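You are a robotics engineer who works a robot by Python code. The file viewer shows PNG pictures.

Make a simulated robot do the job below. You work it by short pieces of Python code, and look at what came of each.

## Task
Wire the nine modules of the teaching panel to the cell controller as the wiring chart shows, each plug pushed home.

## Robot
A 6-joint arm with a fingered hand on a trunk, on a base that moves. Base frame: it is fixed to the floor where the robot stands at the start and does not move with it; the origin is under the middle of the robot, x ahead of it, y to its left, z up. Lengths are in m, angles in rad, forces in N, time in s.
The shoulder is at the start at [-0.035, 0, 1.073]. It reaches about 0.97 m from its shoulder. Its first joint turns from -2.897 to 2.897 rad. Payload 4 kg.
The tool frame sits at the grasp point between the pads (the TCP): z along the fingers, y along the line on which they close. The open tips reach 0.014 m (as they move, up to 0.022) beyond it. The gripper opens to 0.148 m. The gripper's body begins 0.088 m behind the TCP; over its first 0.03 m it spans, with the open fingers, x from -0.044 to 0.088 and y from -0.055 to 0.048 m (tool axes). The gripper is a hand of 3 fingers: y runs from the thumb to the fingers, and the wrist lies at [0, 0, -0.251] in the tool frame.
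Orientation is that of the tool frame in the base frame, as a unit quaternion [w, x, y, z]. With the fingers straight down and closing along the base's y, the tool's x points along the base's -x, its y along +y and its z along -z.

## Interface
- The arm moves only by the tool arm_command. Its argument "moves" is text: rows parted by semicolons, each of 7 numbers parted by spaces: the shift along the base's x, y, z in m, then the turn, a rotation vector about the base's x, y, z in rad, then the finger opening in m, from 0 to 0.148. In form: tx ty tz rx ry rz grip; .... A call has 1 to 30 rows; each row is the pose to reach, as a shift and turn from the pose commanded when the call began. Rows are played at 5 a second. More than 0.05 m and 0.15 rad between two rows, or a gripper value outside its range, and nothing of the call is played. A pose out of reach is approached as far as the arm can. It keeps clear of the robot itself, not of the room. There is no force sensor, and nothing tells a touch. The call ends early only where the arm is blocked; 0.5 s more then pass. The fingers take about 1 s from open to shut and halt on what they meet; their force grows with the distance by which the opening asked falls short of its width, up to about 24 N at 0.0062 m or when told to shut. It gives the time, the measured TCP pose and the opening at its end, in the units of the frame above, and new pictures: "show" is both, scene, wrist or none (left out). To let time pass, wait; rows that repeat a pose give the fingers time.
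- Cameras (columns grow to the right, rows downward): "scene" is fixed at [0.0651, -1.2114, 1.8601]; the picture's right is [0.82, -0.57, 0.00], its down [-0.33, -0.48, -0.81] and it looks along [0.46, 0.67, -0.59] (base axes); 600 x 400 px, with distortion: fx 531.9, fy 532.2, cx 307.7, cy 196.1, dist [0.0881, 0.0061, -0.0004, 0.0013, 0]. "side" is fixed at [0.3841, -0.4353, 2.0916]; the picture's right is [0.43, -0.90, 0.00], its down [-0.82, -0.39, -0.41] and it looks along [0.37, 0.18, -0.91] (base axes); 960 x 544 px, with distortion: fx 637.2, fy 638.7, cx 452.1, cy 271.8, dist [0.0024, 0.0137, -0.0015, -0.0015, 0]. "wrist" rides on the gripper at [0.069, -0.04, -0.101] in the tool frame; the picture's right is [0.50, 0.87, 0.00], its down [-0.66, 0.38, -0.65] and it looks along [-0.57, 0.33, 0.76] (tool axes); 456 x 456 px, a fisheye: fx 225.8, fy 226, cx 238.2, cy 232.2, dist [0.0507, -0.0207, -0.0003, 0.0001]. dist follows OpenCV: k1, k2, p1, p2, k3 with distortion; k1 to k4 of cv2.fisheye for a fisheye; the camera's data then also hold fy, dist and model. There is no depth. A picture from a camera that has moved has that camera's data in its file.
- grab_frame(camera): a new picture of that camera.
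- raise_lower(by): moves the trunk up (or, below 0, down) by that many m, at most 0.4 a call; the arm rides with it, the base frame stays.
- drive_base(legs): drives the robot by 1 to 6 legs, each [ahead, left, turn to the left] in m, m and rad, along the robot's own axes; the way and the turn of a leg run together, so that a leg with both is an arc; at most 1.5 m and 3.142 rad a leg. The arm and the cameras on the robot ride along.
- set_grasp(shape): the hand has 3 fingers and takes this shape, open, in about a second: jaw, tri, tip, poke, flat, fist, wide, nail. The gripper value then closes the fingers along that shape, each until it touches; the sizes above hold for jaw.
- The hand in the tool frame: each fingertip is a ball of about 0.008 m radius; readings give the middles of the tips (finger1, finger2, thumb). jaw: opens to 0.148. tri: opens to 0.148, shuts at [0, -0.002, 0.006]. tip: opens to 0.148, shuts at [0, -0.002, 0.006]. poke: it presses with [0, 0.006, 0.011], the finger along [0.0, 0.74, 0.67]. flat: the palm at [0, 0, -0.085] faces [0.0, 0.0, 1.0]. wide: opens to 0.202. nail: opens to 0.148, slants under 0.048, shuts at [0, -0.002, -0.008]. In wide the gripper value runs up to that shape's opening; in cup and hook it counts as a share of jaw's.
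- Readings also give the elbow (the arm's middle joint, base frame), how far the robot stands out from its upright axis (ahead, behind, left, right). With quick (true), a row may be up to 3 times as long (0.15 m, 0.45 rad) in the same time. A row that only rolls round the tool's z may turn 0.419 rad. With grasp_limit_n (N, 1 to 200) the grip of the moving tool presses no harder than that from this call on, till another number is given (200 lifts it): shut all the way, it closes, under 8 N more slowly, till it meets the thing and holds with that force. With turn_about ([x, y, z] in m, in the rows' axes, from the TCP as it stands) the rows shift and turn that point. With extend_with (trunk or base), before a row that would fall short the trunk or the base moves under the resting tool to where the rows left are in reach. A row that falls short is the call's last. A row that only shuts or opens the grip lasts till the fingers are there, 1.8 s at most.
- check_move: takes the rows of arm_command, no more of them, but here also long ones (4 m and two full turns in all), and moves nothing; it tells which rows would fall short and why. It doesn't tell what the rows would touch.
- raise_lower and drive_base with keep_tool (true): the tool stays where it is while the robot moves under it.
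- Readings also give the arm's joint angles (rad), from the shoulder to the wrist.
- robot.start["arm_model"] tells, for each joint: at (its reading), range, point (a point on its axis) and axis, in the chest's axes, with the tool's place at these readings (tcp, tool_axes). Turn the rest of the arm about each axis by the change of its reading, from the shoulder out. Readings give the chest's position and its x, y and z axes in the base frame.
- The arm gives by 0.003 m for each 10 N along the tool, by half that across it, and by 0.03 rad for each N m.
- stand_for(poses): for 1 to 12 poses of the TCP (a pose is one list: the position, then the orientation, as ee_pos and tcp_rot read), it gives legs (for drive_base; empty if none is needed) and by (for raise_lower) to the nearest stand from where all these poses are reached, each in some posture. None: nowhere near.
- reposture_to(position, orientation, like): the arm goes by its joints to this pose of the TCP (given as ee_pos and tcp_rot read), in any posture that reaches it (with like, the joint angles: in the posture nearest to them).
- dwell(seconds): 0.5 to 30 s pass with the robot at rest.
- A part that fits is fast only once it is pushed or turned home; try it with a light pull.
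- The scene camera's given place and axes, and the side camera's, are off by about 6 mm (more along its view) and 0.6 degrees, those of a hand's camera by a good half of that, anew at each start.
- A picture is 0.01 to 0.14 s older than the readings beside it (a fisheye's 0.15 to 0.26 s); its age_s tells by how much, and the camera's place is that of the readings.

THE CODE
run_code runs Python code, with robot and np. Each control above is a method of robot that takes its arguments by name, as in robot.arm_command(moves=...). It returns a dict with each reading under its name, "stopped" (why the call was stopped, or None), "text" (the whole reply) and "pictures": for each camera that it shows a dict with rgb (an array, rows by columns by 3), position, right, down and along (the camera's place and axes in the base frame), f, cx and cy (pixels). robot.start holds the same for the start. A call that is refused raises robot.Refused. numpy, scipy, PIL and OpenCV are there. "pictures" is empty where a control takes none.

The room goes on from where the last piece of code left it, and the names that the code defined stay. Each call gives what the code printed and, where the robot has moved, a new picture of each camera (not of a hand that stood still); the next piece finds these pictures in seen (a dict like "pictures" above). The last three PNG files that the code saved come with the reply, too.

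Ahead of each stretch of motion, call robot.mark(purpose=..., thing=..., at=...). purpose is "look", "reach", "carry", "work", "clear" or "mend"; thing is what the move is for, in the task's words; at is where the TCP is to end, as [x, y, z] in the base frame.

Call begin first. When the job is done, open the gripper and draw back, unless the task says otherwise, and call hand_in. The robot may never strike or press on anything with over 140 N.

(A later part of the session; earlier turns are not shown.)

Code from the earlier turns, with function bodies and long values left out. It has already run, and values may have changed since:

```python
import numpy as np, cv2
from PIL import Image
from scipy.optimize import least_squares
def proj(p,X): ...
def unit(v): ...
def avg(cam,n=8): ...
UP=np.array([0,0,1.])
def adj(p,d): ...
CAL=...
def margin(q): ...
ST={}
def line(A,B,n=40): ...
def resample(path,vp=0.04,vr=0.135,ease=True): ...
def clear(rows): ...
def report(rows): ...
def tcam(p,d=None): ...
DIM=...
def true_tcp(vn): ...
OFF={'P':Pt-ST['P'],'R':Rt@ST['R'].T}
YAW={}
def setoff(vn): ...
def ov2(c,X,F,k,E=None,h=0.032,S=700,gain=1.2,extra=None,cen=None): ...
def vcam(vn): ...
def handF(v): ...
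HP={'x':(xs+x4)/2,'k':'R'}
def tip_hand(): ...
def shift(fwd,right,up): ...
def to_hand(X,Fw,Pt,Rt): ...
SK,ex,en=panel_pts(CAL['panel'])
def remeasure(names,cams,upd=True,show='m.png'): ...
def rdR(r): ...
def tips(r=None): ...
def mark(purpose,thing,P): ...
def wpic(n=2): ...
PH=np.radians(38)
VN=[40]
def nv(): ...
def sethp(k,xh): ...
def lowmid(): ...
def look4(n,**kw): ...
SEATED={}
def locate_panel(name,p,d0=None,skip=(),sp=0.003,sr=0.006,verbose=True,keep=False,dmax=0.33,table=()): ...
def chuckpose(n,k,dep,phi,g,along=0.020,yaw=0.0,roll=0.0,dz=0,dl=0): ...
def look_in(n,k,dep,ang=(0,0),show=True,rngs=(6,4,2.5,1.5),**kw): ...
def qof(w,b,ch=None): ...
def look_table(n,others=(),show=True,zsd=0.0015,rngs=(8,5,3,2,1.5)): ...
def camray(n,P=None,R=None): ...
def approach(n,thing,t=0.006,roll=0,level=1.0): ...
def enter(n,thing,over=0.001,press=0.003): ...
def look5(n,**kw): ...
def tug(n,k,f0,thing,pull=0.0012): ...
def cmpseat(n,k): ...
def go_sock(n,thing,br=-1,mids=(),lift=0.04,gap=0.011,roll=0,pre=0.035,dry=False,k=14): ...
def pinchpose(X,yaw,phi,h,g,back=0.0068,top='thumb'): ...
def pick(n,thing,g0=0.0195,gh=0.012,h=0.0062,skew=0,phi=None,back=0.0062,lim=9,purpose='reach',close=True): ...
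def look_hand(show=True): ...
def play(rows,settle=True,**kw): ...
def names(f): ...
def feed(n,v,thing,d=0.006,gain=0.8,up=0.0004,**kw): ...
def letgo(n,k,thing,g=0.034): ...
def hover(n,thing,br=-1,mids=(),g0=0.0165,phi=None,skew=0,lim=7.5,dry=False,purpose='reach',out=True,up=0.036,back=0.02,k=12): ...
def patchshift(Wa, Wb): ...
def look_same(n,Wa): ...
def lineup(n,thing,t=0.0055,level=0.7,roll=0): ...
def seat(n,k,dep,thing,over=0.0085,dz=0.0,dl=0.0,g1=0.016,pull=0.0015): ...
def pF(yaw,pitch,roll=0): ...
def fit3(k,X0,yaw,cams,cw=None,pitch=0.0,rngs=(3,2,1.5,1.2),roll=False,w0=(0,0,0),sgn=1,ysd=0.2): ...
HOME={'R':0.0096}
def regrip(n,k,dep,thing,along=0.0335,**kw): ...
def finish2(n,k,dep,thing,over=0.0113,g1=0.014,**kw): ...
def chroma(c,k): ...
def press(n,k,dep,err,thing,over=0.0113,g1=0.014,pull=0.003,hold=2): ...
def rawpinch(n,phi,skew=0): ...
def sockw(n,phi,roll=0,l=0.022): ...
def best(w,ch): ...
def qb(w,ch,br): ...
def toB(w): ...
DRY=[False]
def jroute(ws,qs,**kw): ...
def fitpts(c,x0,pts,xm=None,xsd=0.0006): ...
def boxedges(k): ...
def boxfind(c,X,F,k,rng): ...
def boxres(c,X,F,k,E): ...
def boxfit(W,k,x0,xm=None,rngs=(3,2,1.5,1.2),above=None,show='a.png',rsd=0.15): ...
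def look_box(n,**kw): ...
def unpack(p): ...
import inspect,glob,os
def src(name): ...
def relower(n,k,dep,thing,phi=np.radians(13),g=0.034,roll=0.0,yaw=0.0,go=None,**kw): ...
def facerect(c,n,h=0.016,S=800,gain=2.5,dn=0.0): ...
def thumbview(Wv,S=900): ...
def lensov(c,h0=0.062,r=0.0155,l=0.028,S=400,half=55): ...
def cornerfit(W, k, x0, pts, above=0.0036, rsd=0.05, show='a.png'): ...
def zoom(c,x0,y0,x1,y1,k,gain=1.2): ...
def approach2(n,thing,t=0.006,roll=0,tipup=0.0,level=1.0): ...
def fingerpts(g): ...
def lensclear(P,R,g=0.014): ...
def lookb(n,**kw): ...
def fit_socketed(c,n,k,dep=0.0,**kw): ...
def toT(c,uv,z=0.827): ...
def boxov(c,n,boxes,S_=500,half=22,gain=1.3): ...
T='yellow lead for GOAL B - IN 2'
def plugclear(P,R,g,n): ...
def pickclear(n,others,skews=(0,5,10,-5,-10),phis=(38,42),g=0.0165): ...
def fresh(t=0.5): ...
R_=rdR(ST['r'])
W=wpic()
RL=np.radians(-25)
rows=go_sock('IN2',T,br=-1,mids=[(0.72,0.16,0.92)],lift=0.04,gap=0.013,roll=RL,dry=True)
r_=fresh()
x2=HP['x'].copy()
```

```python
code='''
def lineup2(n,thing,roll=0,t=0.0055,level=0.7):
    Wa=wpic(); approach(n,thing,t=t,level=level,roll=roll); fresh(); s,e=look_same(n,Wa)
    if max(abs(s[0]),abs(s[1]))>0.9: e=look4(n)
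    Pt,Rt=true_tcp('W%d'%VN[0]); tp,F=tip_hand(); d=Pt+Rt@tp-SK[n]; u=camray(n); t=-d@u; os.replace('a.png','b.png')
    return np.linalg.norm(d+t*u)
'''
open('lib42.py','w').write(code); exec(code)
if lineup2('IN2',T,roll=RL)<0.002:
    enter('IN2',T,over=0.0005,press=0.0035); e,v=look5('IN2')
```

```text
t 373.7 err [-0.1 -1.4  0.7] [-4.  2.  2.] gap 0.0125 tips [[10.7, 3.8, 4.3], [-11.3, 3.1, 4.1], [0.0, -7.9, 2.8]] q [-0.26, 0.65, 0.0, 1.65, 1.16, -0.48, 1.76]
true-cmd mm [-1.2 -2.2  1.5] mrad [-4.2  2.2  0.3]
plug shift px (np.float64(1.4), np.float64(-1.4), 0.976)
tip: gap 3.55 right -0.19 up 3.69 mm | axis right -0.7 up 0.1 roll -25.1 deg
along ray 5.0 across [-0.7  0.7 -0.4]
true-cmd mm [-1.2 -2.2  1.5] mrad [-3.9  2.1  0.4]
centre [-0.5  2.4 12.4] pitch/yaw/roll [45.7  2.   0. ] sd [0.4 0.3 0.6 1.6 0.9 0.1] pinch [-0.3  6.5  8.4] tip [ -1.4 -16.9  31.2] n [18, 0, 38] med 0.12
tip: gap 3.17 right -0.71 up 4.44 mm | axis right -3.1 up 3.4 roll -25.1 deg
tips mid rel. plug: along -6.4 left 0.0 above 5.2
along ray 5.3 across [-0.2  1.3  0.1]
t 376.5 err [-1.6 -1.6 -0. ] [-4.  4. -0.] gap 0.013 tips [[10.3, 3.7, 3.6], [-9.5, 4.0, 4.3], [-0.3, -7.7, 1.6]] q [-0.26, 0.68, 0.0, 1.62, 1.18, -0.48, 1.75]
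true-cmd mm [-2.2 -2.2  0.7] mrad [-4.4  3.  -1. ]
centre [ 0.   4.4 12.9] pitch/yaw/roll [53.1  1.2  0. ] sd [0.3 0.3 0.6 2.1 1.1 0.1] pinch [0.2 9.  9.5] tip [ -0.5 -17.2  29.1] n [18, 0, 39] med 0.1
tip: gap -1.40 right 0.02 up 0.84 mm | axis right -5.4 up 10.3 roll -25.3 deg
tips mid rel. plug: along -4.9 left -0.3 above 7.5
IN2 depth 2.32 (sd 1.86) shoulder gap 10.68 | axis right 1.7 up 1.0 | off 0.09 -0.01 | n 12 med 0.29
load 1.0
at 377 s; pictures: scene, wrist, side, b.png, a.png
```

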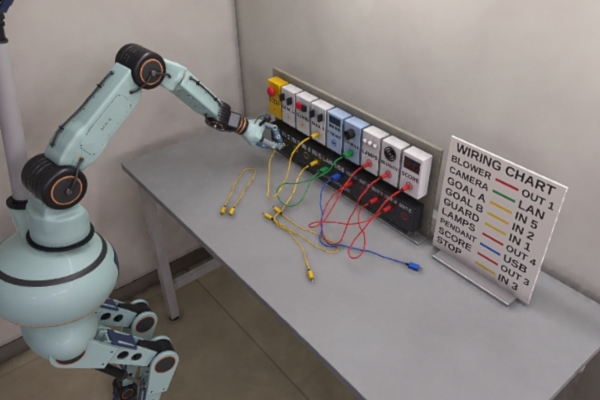

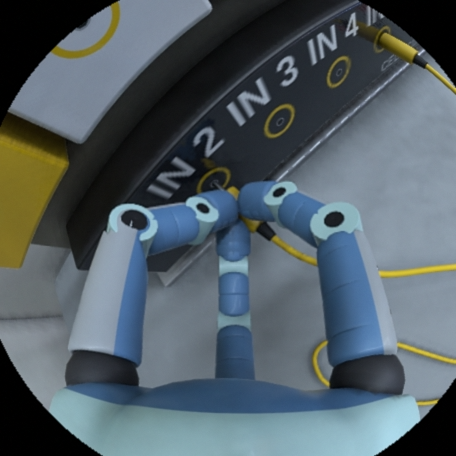

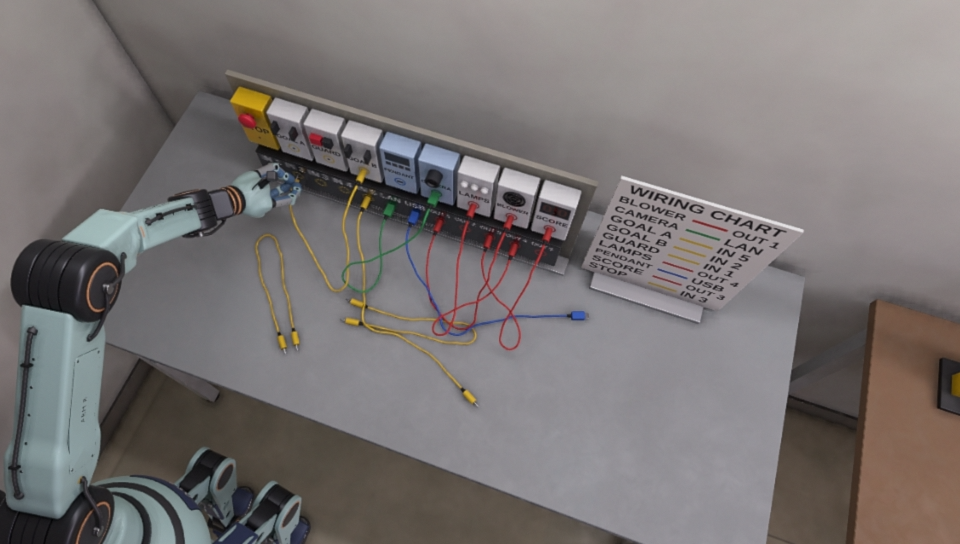

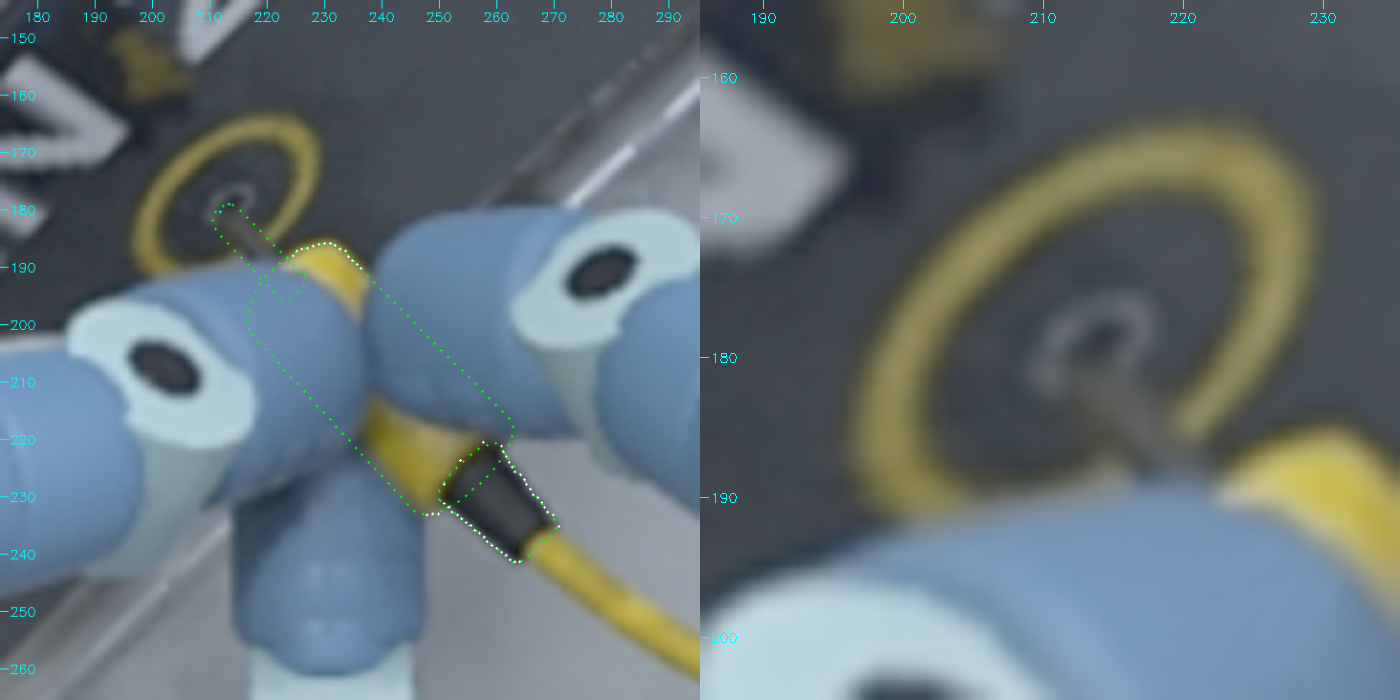

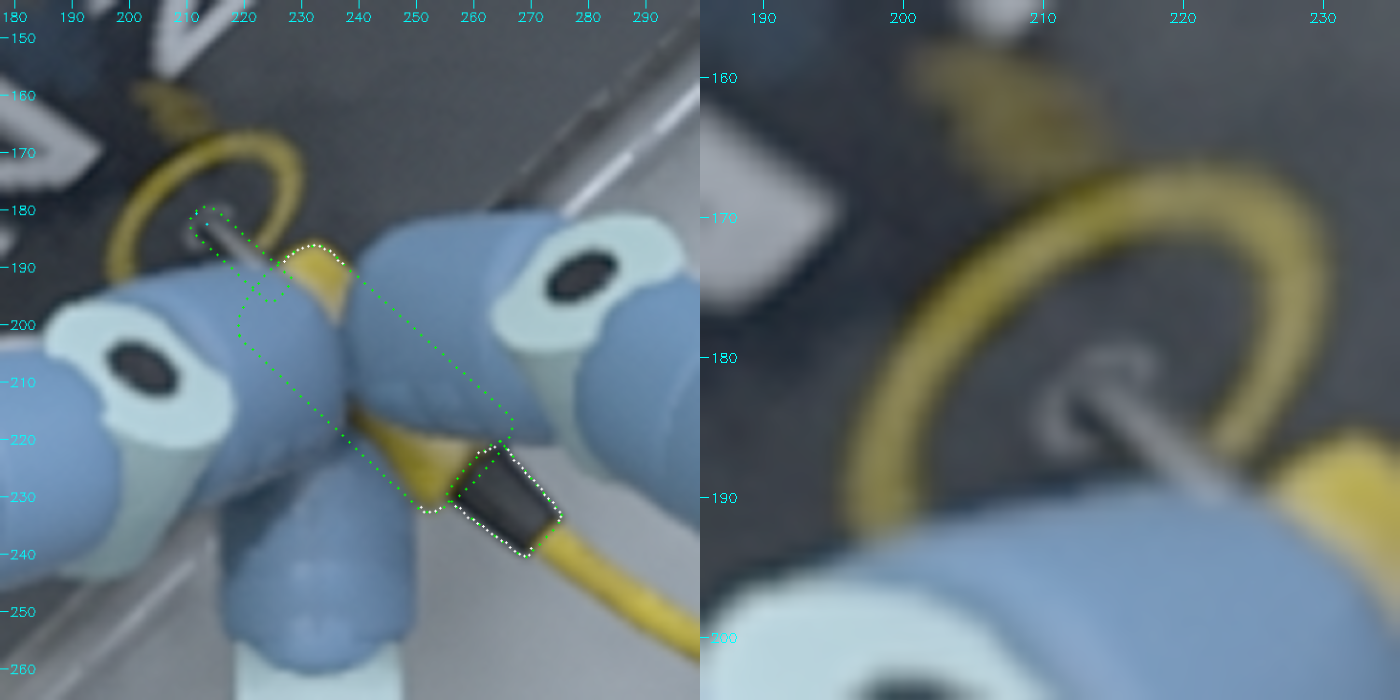

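```python
rows=[shift(0.0028,-0.0012,0.0026),shift(0.0075,-0.0017,0.0036)]
mark('work',T,rows[-1][0]); play(rows); robot.grab_frame(camera='wrist')
W=wpic(); Image.fromarray(zoom(W,170,140,300,270,6,1.4)).save('b.png')
```

```text
t 377.3 err [-0.9 -0.7 -0.5] [-2.  4.  2.] gap 0.013 tips [[11.5, 3.4, 3.8], [-9.5, 4.0, 4.3], [-0.3, -7.7, 1.6]] q [-0.26, 0.68, 0.0, 1.59, 1.22, -0.47, 1.7]
at 378 s; pictures: scene, wrist, side, b.png
```

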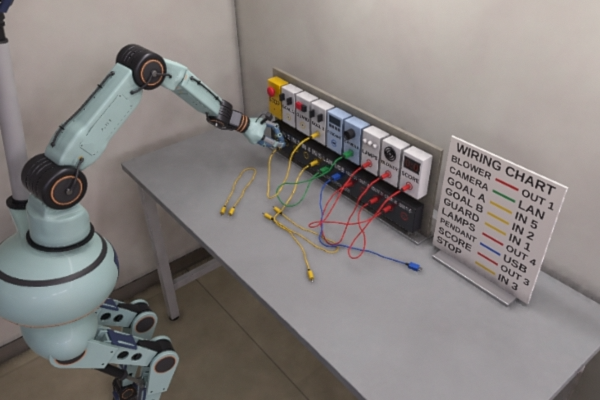

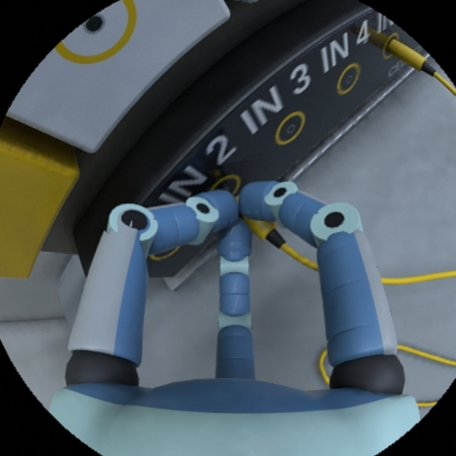

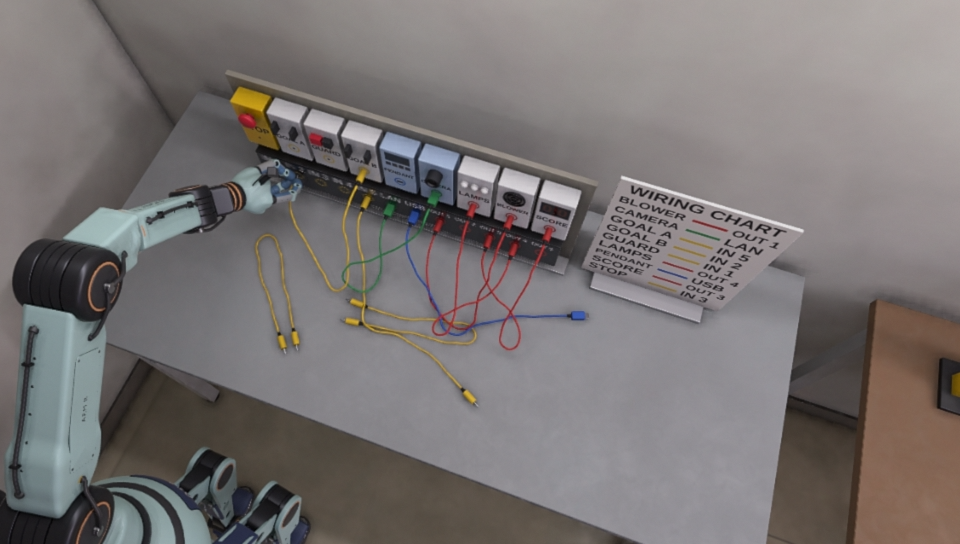

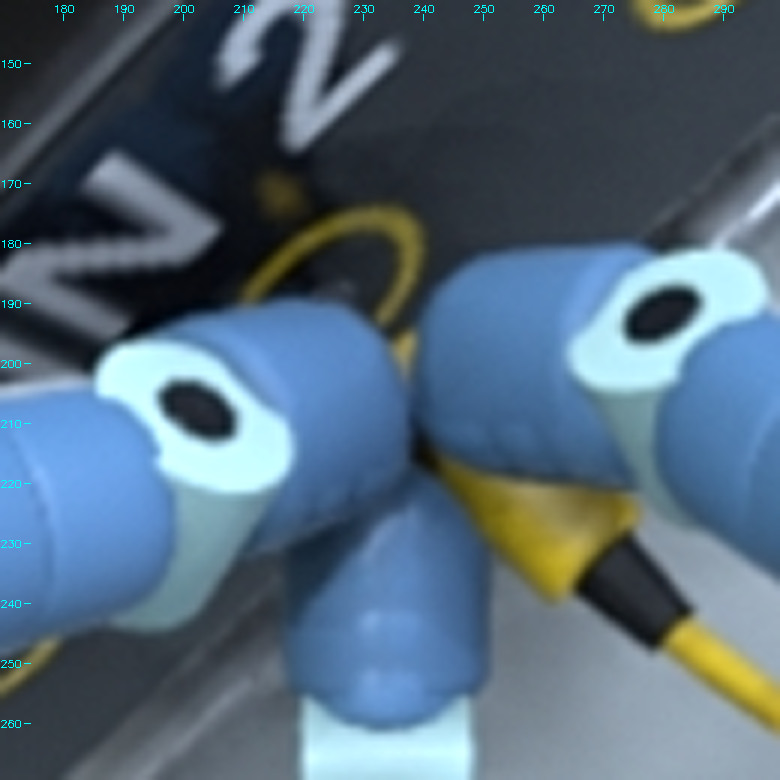

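```python
ct=tcam(W); x0=HP['x'].copy(); F=handF(x0[3:]); x0[:3]+=-F[:,0]*0.0055-F[:,2]*0.001; sethp('Y',x0)
vn=nv(); locate_panel(vn,W,verbose=False); Pt,Rt=setoff(vn); cw=vcam(vn)
# pin tip in the hole, boot ends from the picture
def fit_hole(c,n,uv_rear,uv_boot,dep0=0.002):
    D=DIM['Y']
    def f(v):
        a=unit(en+v[1]*ex+v[2]*UP); tip=SK[n]+a*v[0]; P=np.array([tip-a*(D['pl']+D['L']),tip-a*(D['pl']+D['L']+D['bl'])])
        return (proj(c,P)-np.array([uv_rear,uv_boot])).ravel()
    s=least_squares(f,[dep0,0,0.1],x_scale=[1e-3,.03,.03]); return s.x,s.fun
print(DIM['Y']); print(fit_hole(cw,'IN2',(269.3,231.5),(281.5,244.3)))
X,F,E,v=fit_socketed(cw,'IN2','Y',dep=0.002,ang=(-0.08,0.17),rngs=(5,3,2,1.5)); xh=to_hand(X,F,Pt,Rt); print(np.round(xh[:3]*1e3,1),np.round(np.degrees(xh[3:]),1), 'tips rel',np.round(handF(xh[3:]).T@(lowmid()-xh[:3])*1e3,1))
Image.fromarray(ov2(cw,X,F,'Y',E,S=700,gain=1.5,h=0.04)).save('a.png')
```

```text
true-cmd mm [-2.8 -2.3  0.3] mrad [-4.3  4.2 -0.4]
{'L': 0.028, 'D': 0.013, 'pl': 0.013, 'pd': 0.0035, 'bl': 0.0097, 'b0': 0.0079, 'b1': 0.0056, 'tip': 0.0015}
(array([-0.0013, -0.118 , -0.1796]), array([-0.3036,  0.369 ,  0.2348, -0.2909]))
IN2 depth 2.26 (sd 0.18) shoulder gap 10.74 | axis right -5.1 up 8.9 | off 0.05 -0.02 | n 71 med 0.15
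[-0.  11.  10.4] [51.6  1.4 25.7] tips rel [1.8 3.2 9. ]
at 378 s; pictures: a.png
```

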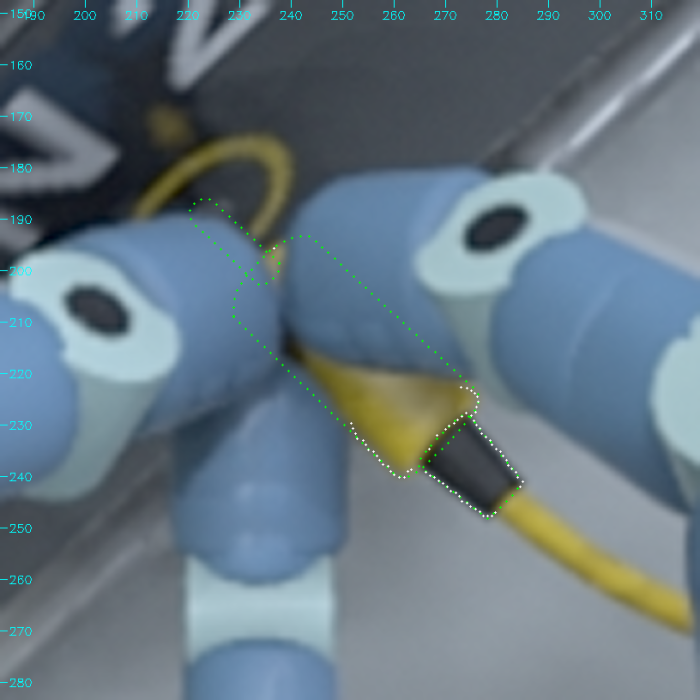

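```python
OFF['P']=np.array([-0.0013,-0.0022,0.0]); OFF['R']=np.eye(3)
B=chuckpose('IN2','Y',0.0023,np.radians(13),0.030,along=0.0335,roll=RL,dz=-0.0058,dl=0.0035)
O1=(ST['P'].copy(),ST['R'].copy(),0.0165); O2=(ST['P']-en*0.006+UP*0.001,ST['R'].copy(),0.025)
rows=resample(line(O2,B,20),0.02,0.12,ease=False); rows=[O1,O2]+[(r_[0],r_[1],0.030) for r_ in rows]; report(rows)
for r_ in rows:
    P_=r_[0]+OFF['P']; print('%.1f'%(min((np.linalg.norm((P_+f@r_[1].T)[:,None]-(X+np.linspace(-0.02,0.014,12)[:,None]*F[:,0])[None],axis=2)-0.0065-0.008).min() for f in fingerpts(r_[2]))*1e3),end=' ')
mark('mend',T,B[0]); play(rows); fresh()
v=look_in('IN2','Y',0.0023,ang=(-0.09,0.155)); Pt,Rt=true_tcp('W%d'%VN[0]); m=Pt+Rt@np.array([0,0,0.004])-SK['IN2']; l=-m@en
print('chuck right/up',np.round([m@ex*1e3,m[2]*1e3],1),'plug there',np.round(-v[1:3]*l*1e3,1),'behind shoulder %.1f'%((l-0.013+v[0])*1e3))
```

```text
rows 7 clear table/panel/chart/wall [ 0.025 -0.001  0.599  0.333]
 margin 0.39 max dq [0.02 0.04 0.   0.08 0.34 0.14 0.33] end q [-0.16  0.79  0.    1.86  0.19 -1.05  2.61]
0.3 3.9 5.3 5.4 5.9 6.7 7.1 t 379.8 err [-0.5 -0.9  1.7] [3. 1. 2.] gap 0.0301 tips [[19.6, 11.9, 6.3], [-20.4, 12.1, 5.8], [-0.1, -23.0, 6.2]] q [-0.16, 0.79, 0.0, 1.86, 0.18, -1.05, 2.61]
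true-cmd mm [-1.9 -1.9  0. ] mrad [ 1.2 -2.  -1.3]
IN2 depth 2.83 (sd 0.58) shoulder gap 10.17 | axis right -8.7 up 7.8 | off 0.34 0.05 | n 106 med 0.16
   in hand [ 1.8 -6.7 24.1] [23.5  4.7 26. ]
chuck right/up [ 3.1 -5.8] plug there [ 6.8 -6.1] behind shoulder 34.6
at 380 s; pictures: scene, wrist, side, a.png
```

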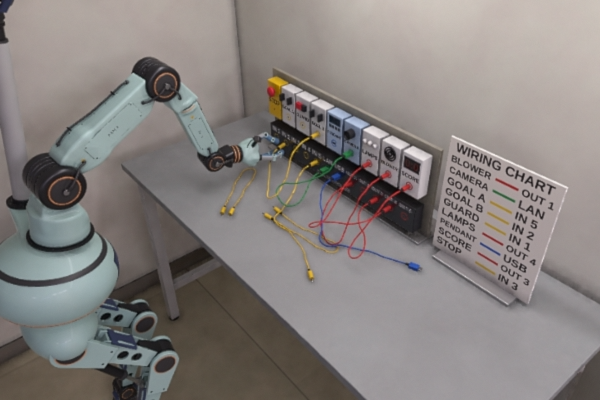

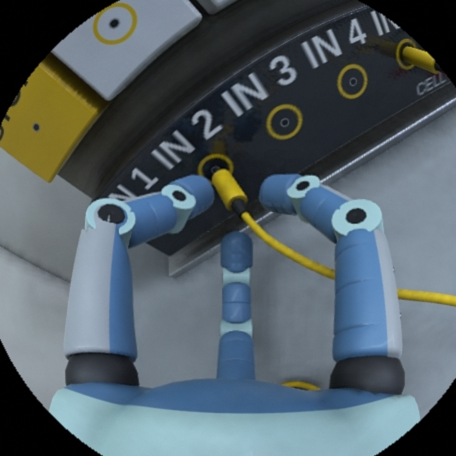

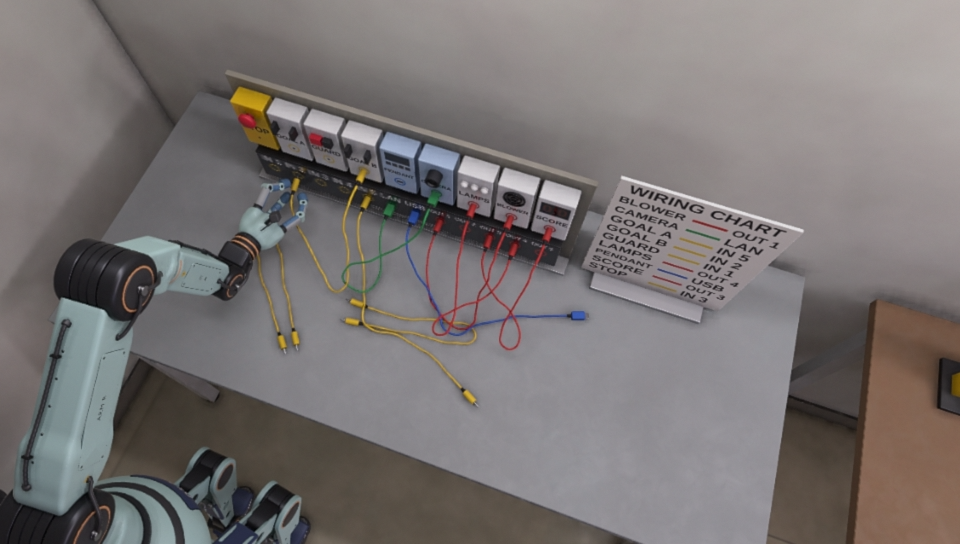

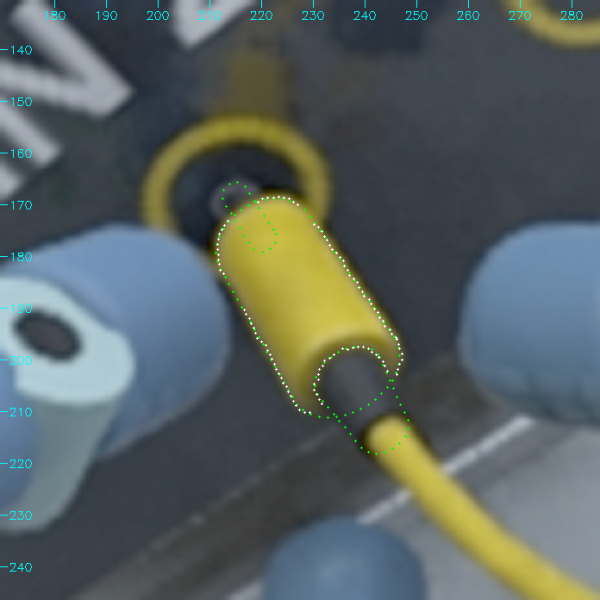

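```python
f0=OFF['P']@en; S0=shift(0.001,0.0018,0.0)
rows=[(S0[0],S0[1],0.014),(S0[0],S0[1],0.0)]+[(shift(f_,r__,u_)[0],S0[1],0.0) for f_,r__,u_ in ((0.002,-0.001,0.0035),(0.0035,-0.0031,0.0061),(0.0085,-0.0031,0.0061))]
mark('work',T,rows[-1][0]); play(rows,grasp_limit_n=200); fresh()
v=look_in('IN2','Y',0.008,rngs=(6,4,2.5,1.5)); Pt,Rt=true_tcp('W%d'%VN[0]); m=Pt+Rt@np.array([0,0,0.004])-SK['IN2']; l=-m@en
print('chuck right/up',np.round([m@ex*1e3,m[2]*1e3],1),'plug there',np.round(-v[1:3]*l*1e3,1),'behind shoulder %.1f'%((l-0.013+v[0])*1e3),'load %.1f'%((f0-OFF['P']@en)*1e3))
```

```text
t 382.4 err [-3.4  0.7  0.1] [1. 7. 1.] gap 0.0063 tips [[10.3, 6.4, 5.4], [-5.6, 3.1, 4.3], [-0.9, -9.3, 4.9]] q [-0.17, 0.78, 0.0, 1.85, 0.19, -1.02, 2.6]
true-cmd mm [-4.9 -1.6 -0.4] mrad [0.1 1.3 0.8]
IN2 depth 5.68 (sd 0.91) shoulder gap 7.32 | axis right -5.1 up -0.6 | off 0.15 -0.09 | n 37 med 0.16
   in hand [ 2.4 -3.2 21.7] [14.7  4.8 25. ]
chuck right/up [-0.5 -0.1] plug there [3.5 0.4] behind shoulder 31.9 load 3.0
at 383 s; pictures: scene, wrist, side, a.png
```

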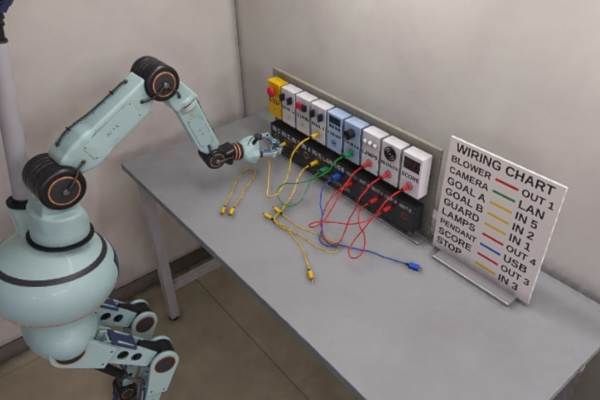

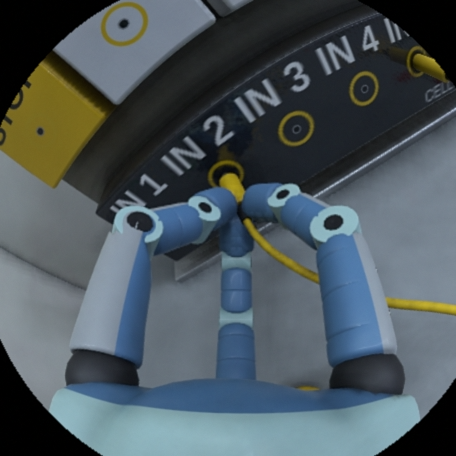

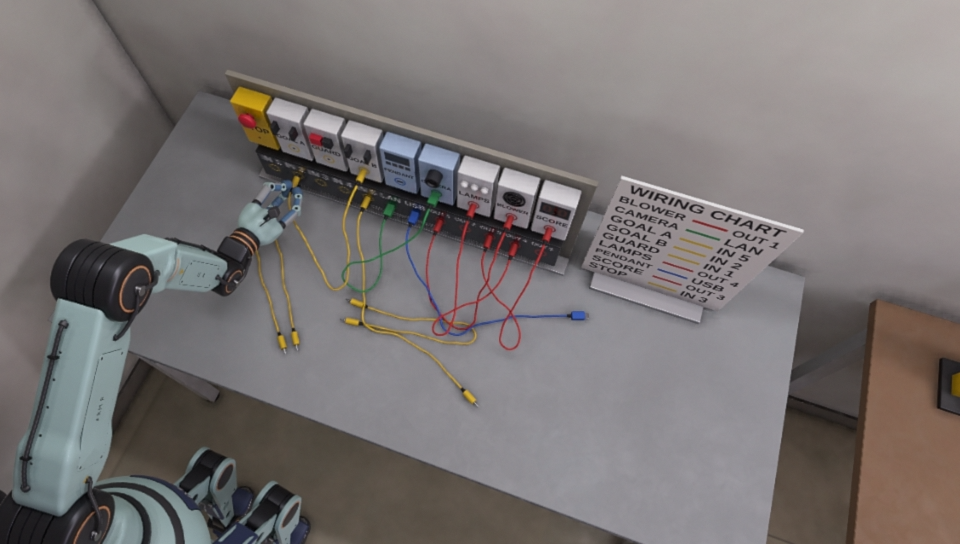

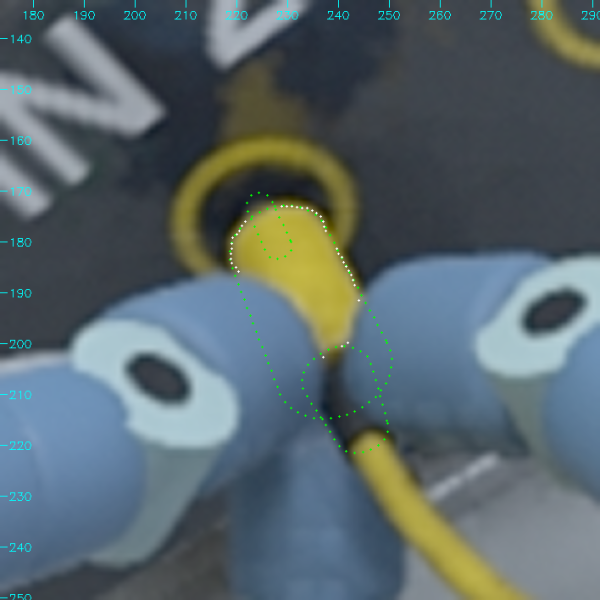

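```python
rows=[shift(f_,r__,u_) for f_,r__,u_ in ((0.001,-0.0028,-0.0002),(0.005,-0.0032,-0.0002),(0.010,-0.003,-0.0002),(0.0142,-0.003,-0.0002),(0.0142,-0.003,-0.0002))]
mark('work',T,rows[-1][0]); play(rows,grasp_limit_n=200); robot.grab_frame(camera='wrist')
v=look_in('IN2','Y',0.012,rngs=(5,3,2,1.5)); print('load %.1f'%((f0-OFF['P']@en)*1e3))
if HOME['Y']-v[0]<0.0009: os.replace('a.png','b.png'); v=tug('IN2','Y',f0,T,0.003)
```

```text
t 384.3 err [-9.4 -2.4  0.5] [-0.  5. -7.] gap 0.0075 tips [[10.3, 6.4, 5.4], [-7.4, 3.7, 4.2], [0.2, -10.4, 4.6]] q [-0.18, 0.8, 0.0, 1.81, 0.21, -1.0, 2.59]
true-cmd mm [-11.9  -2.9   0.1] mrad [ 0.1  2.9 -3.8]
IN2 depth 12.55 (sd 0.67) shoulder gap 0.45 | axis right -1.3 up -1.6 | off 0.14 -0.07 | n 36 med 0.15
   in hand [ 3.1 -2.8 21.5] [12.3  2.  24.9]
load 10.1
t 385.2 err [ 0.9  0.4 -0.7] [-0. -1. -1.] gap 0.0063 tips [[11.3, 6.1, 6.2], [-6.8, 2.9, 5.1], [0.2, -9.9, 6.8]] q [-0.18, 0.79, 0.0, 1.83, 0.2, -1.02, 2.6]
true-cmd mm [-0.8 -2.1  0.1] mrad [ 0.9 -2.6 -0.6]
IN2 depth 13.19 (sd 0.57) shoulder gap -0.19 | axis right 0.0 up 2.7 | off 0.08 -0.04 | n 39 med 0.10
   in hand [ 2.  -2.6 24.3] [15.3 -1.1 24.9]
pull mm 1.0
at 385 s; pictures: scene, wrist, side, b.png, a.png
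```

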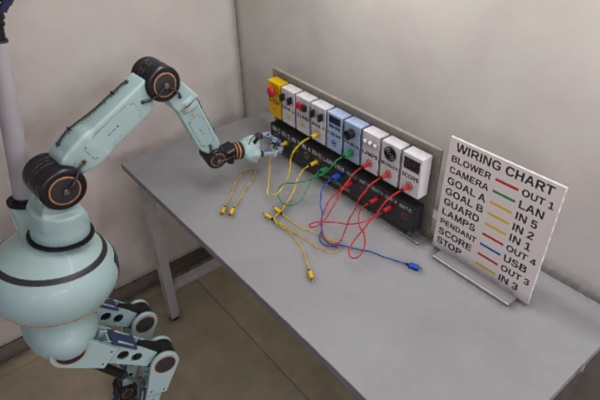

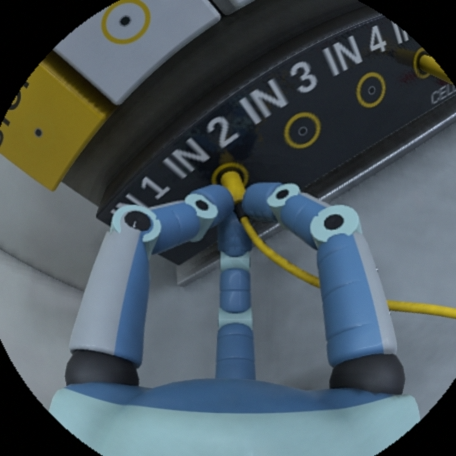

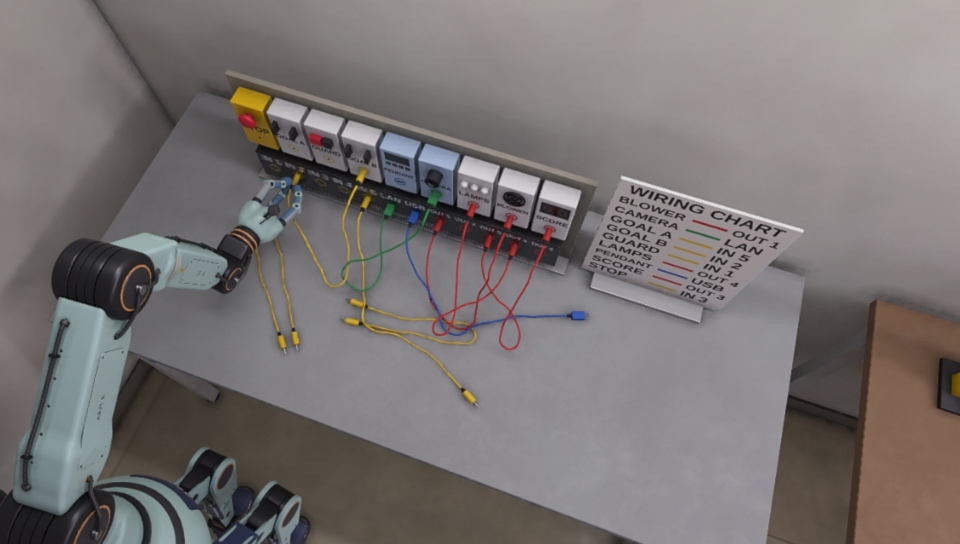

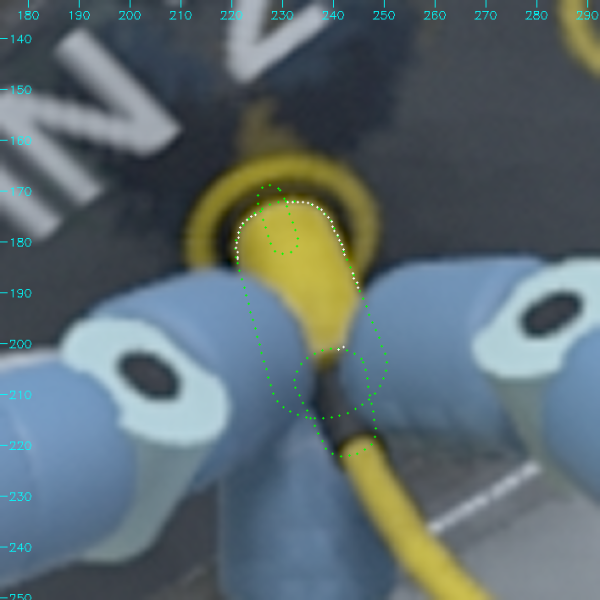

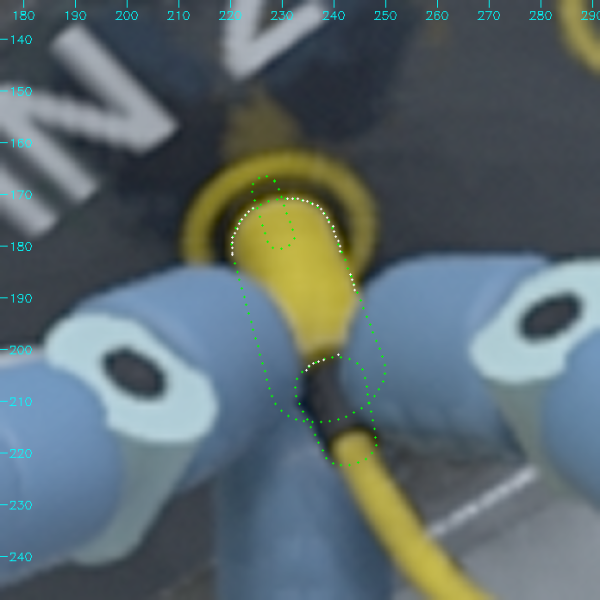

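```python
v=letgo('IN2','Y',T,g=0.03); SEATED['IN2']='Y'
S=adj(avg('side',8),CAL['S'])
remeasure(['Y2a','Y2b','Y3a','Y3b','Y4a','Ba'],[S],show='c.png')
a=np.array([np.cos(YAW['Y2a']),np.sin(YAW['Y2a']),0]); l=np.cross(UP,a); d=CAL['Y2b']-CAL['Y2a']; print('b rel a along %.1f left %.1f'%(d@a*1e3,d@l*1e3))
for n in ('Y2a','Y2b','Y3a','Y3b'):
    for br in (1,-1):
        q=qof(pinchpose(CAL[n],YAW[n],PH,0.003,0.0165),br); print(n,br,np.round(q,2),'%.2f'%margin(q))
pickclear('Y2a',['Y2b'],skews=(0,5,10,-5,-10),phis=(38,)); pickclear('Y2b',['Y2a'],phis=(38,)); pickclear('Y3a',['Y3b'],phis=(38,)); pickclear('Y3b',['Y3a'],phis=(38,))
Image.fromarray(zoom(S,235,180,495,380,5)).save('b.png')
```

```text
t 386.1 err [-0.3 -1.9 -1.2] [-3.  2.  1.] gap 0.0307 tips [[19.4, 12.6, 5.1], [-19.6, 11.6, 5.7], [-0.2, -23.0, 6.0]] q [-0.18, 0.79, 0.0, 1.83, 0.2, -1.02, 2.6]
true-cmd mm [-1.9 -2.1 -1.4] mrad [ 0.8 -1.4 -0.3]
IN2 depth 13.38 (sd 0.47) shoulder gap -0.38 | axis right 0.3 up 3.0 | off 0.13 0.01 | n 109 med 0.13
   in hand [ 2.8 -4.  24.2] [15.5 -1.5 24.9]
Y2a [0.6116 0.0345 0.8271] yaw -137.7 moved mm [-0.5  0.3] deg 3.4 n [61] med 0.27
Y2b [0.5927 0.0553 0.8271] yaw -130.5 moved mm [-1.9  0.1] deg 4.1 n [59] med 0.12
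Y3a [ 0.7365 -0.0433  0.8272] yaw 92.6 moved mm [-0.2 -0.1] deg -1.1 n [49] med 0.13
Y3b [ 0.6955 -0.0545  0.8271] yaw 102.8 moved mm [-0.4 -0.2] deg 0.5 n [56] med 0.15
Y4a [ 0.6585 -0.3437  0.8271] yaw -119.3 moved mm [4.2 3.7] deg -9.8 n [68] med 0.30
Ba [ 0.9146 -0.4774  0.8267] yaw -64.1 moved mm [0.2 0.1] deg 0.0 n [71] med 0.11
b rel a along -0.0 left -28.1
Y2a 1 [-0.1   0.88  0.    1.37 -0.5   1.53 -0.39] 0.48
Y2a -1 [-0.1   0.88  0.    1.37  2.64 -1.53  2.75] 0.23
Y2b 1 [-0.17  0.82  0.    1.52 -0.56  1.44 -0.37] 0.57
Y2b -1 [-0.17  0.82  0.    1.52  2.59 -1.44  2.77] 0.23
Y3a 1 [0.55 1.14 0.   0.85 0.79 1.65 0.75] 0.36
Y3a -1 [ 0.55  1.14  0.    0.85 -2.36 -1.65 -2.39] 0.36
Y3b 1 [0.56 1.14 0.   0.85 0.67 1.74 0.61] 0.27
Y3b -1 [ 0.56  1.14  0.    0.85 -2.47 -1.74 -2.53] 0.27
38  | sk 0: -1.3 | sk 5: -3.1 | sk 10: -4.9 | sk -5: 0.4 | sk -10: 2.0
38  | sk 0: -0.5 | sk 5: 1.0 | sk 10: 2.5 | sk -5: -2.1 | sk -10: -3.9
38  | sk 0: 1.6 | sk 5: 4.7 | sk 10: 8.1 | sk -5: -0.9 | sk -10: -2.1
38  | sk 0: 6.9 | sk 5: 4.0 | sk 10: 1.1 | sk -5: 9.9 | sk -10: 12.1
at 386 s; pictures: scene, wrist, side, a.png, c.png, b.png
```

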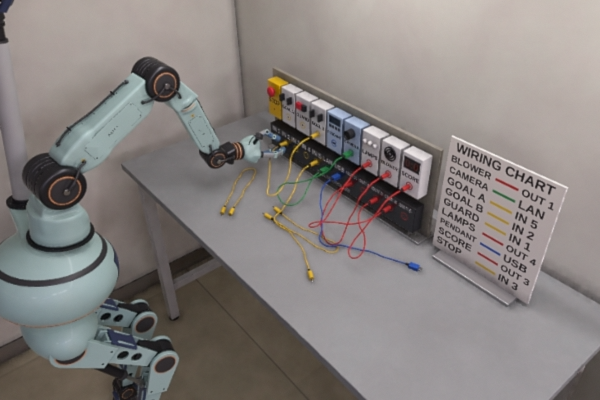

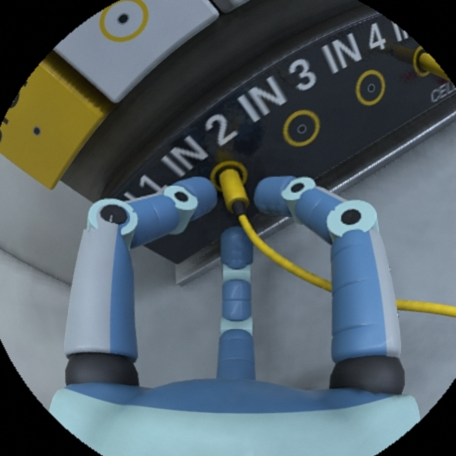

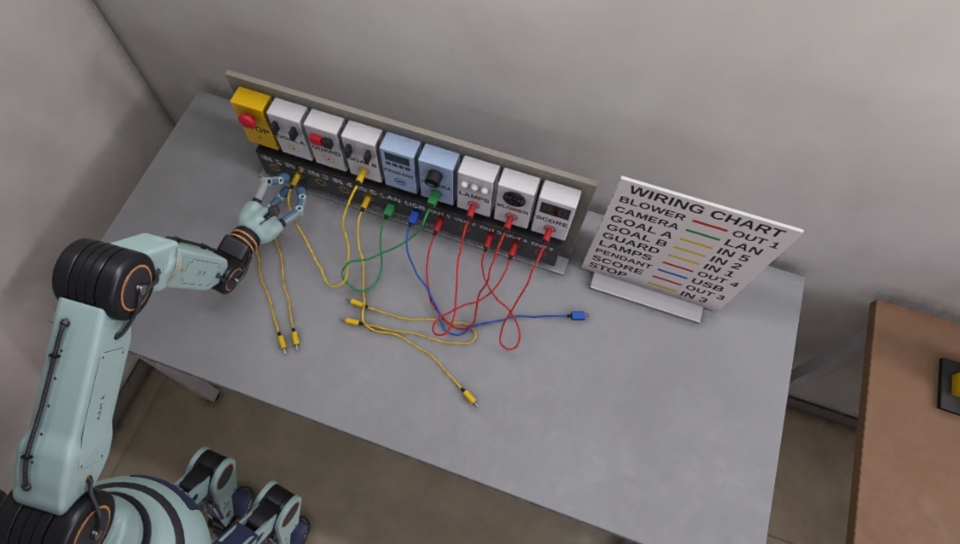

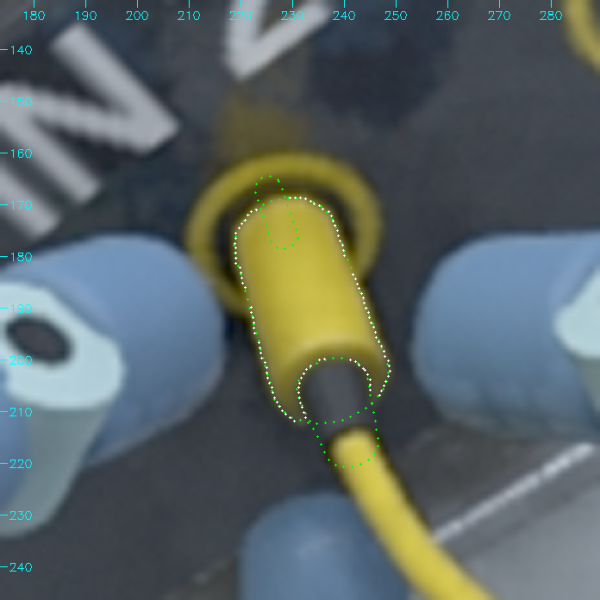

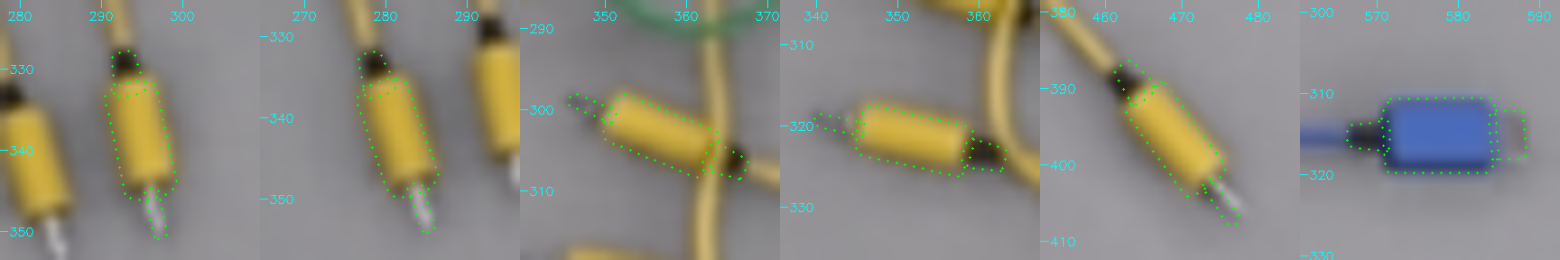

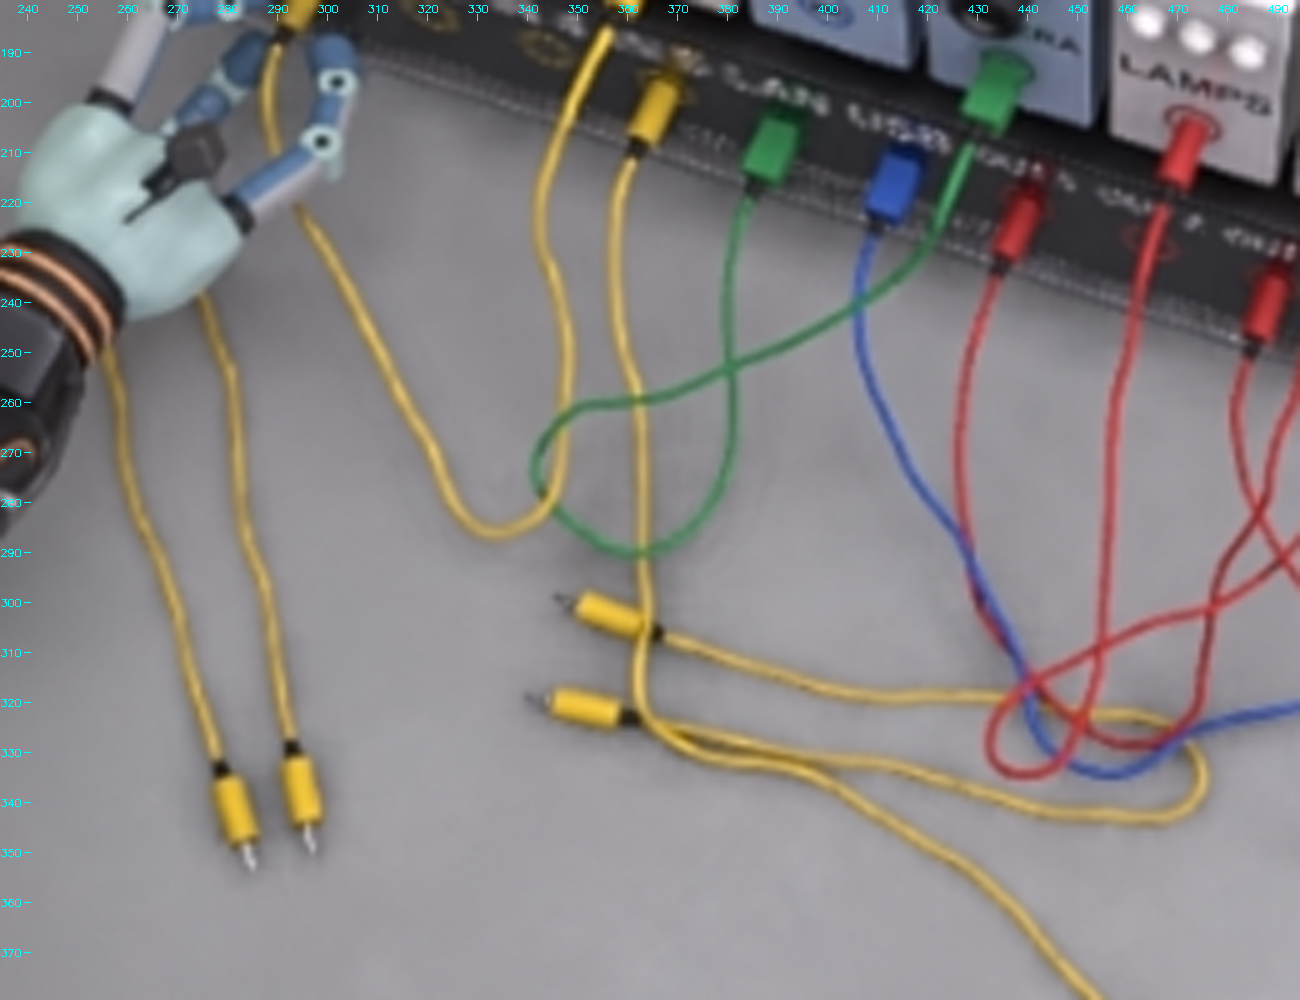

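```python
T='yellow lead for GUARD - IN 1'
mids=[(0.76,0.15,0.95)]
DRY[0]=True; rows=hover('Y2b',T,br=-1,mids=mids,g0=0.0165,skew=7,lim=7.5,dry=True); DRY[0]=False
c_=clear(rows); print(np.round(c_[:,:2],3).T); print('wrist',[tuple(np.round(r_[0]-0.251*r_[1][:,2],2).tolist()) for r_ in rows])
```

```text
rows 21 clear [0.019 0.025 0.604 0.241] margin 0.27 min|q6| 1.02 end q [-0.23  0.78  0.    1.54  2.54 -1.45  2.73]
[[-0.18  0.79  0.    1.82  0.2  -1.02  2.59]
 [-0.18  0.68  0.    1.93  0.21 -1.01  2.59]
 [-0.46  0.62  0.    1.92  1.38 -1.25  2.64]
 [-0.24  0.71  0.    1.56  2.54 -1.5   2.7 ]
 [-0.23  0.78  0.    1.54  2.54 -1.45  2.73]]
[(0.883, 0.202, 0.909), (0.865, 0.198, 0.931), (0.848, 0.19, 0.935), (0.832, 0.183, 0.938), (0.817, 0.176, 0.94), (0.801, 0.169, 0.943), (0.787, 0.162, 0.945), (0.773, 0.156, 0.948), (0.759, 0.149, 0.948), (0.742, 0.142, 0.943), (0.725, 0.134, 0.937), (0.71, 0.127, 0.931), (0.695, 0.12, 0.925), (0.68, 0.114, 0.919), (0.667, 0.108, 0.914), (0.653, 0.101, 0.909), (0.641, 0.096, 0.904), (0.628, 0.09, 0.899), (0.616, 0.084, 0.891), (0.61, 0.082, 0.87), (0.61, 0.082, 0.857)]
elev [12, 12, 12, 12, 13, 13, 14, 15, 16, 18, 19, 22, 24, 26, 29, 31, 33, 35, 37, 38, 38]
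[[0.045 0.068 0.074 0.079 0.084 0.089 0.094 0.099 0.103 0.1   0.094 0.089 0.084 0.08  0.074 0.069 0.064 0.06  0.052 0.032 0.019]
 [0.025 0.043 0.06  0.076 0.093 0.11  0.123 0.137 0.151 0.166 0.176 0.185 0.194 0.202 0.193 0.178 0.164 0.152 0.142 0.138 0.138]]
wrist [(0.64, 0.2, 0.96), (0.62, 0.21, 0.98), (0.61, 0.23, 0.99), (0.6, 0.25, 0.99), (0.59, 0.26, 1.0), (0.58, 0.28, 1.0), (0.58, 0.3, 1.0), (0.59, 0.31, 1.01), (0.59, 0.32, 1.02), (0.6, 0.33, 1.02), (0.61, 0.34, 1.02), (0.62, 0.34, 1.02), (0.63, 0.34, 1.03), (0.64, 0.34, 1.03), (0.66, 0.33, 1.03), (0.67, 0.32, 1.04), (0.69, 0.3, 1.04), (0.7, 0.28, 1.04), (0.71, 0.26, 1.04), (0.72, 0.25, 1.02), (0.72, 0.25, 1.01)]
at 386 s; pictures: none, as the robot has not moved
```

```python
hover('Y2b',T,br=-1,mids=mids,g0=0.0165,skew=7,lim=7.5); fresh()
side_=(CAL['Y2b'].copy(),YAW['Y2b']); print(look_table('Y2b'), OFF['P'])
W=wpic(); Image.fromarray(zoom(W,140,110,340,310,4,1.1)).save('b.png')
```

```text
rows 21 clear [0.019 0.025 0.604 0.241] margin 0.27 min|q6| 1.02 end q [-0.23  0.78  0.    1.54  2.54 -1.45  2.73]
t 390.7 err [ 0.2  1.1 -1.5] [1. 5. 2.] gap 0.0165 tips [[15.0, 8.3, 6.2], [-14.8, 8.1, 6.2], [0.6, -17.0, 6.4]] q [-0.23, 0.78, 0.0, 1.54, 2.54, -1.45, 2.73]
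W179 sd [3. 3. 3. 6. 6. 6.] {} med 0.00
true-cmd mm [ 0.1  0.3 -0.7] mrad [4.4 0.8 2.6]
W179 Y2b shift [ 0.5  0.4 -1.1] yaw -131.5 (was -130.5) sd [0.1 0.8 0.8 6.4] med 0.19 118
(array([0.5933, 0.0557, 0.826 ]), np.float64(-2.2956602171365748)) [0.0001 0.0003 0.0004]
at 391 s; pictures: scene, wrist, side, a.png, b.png
```

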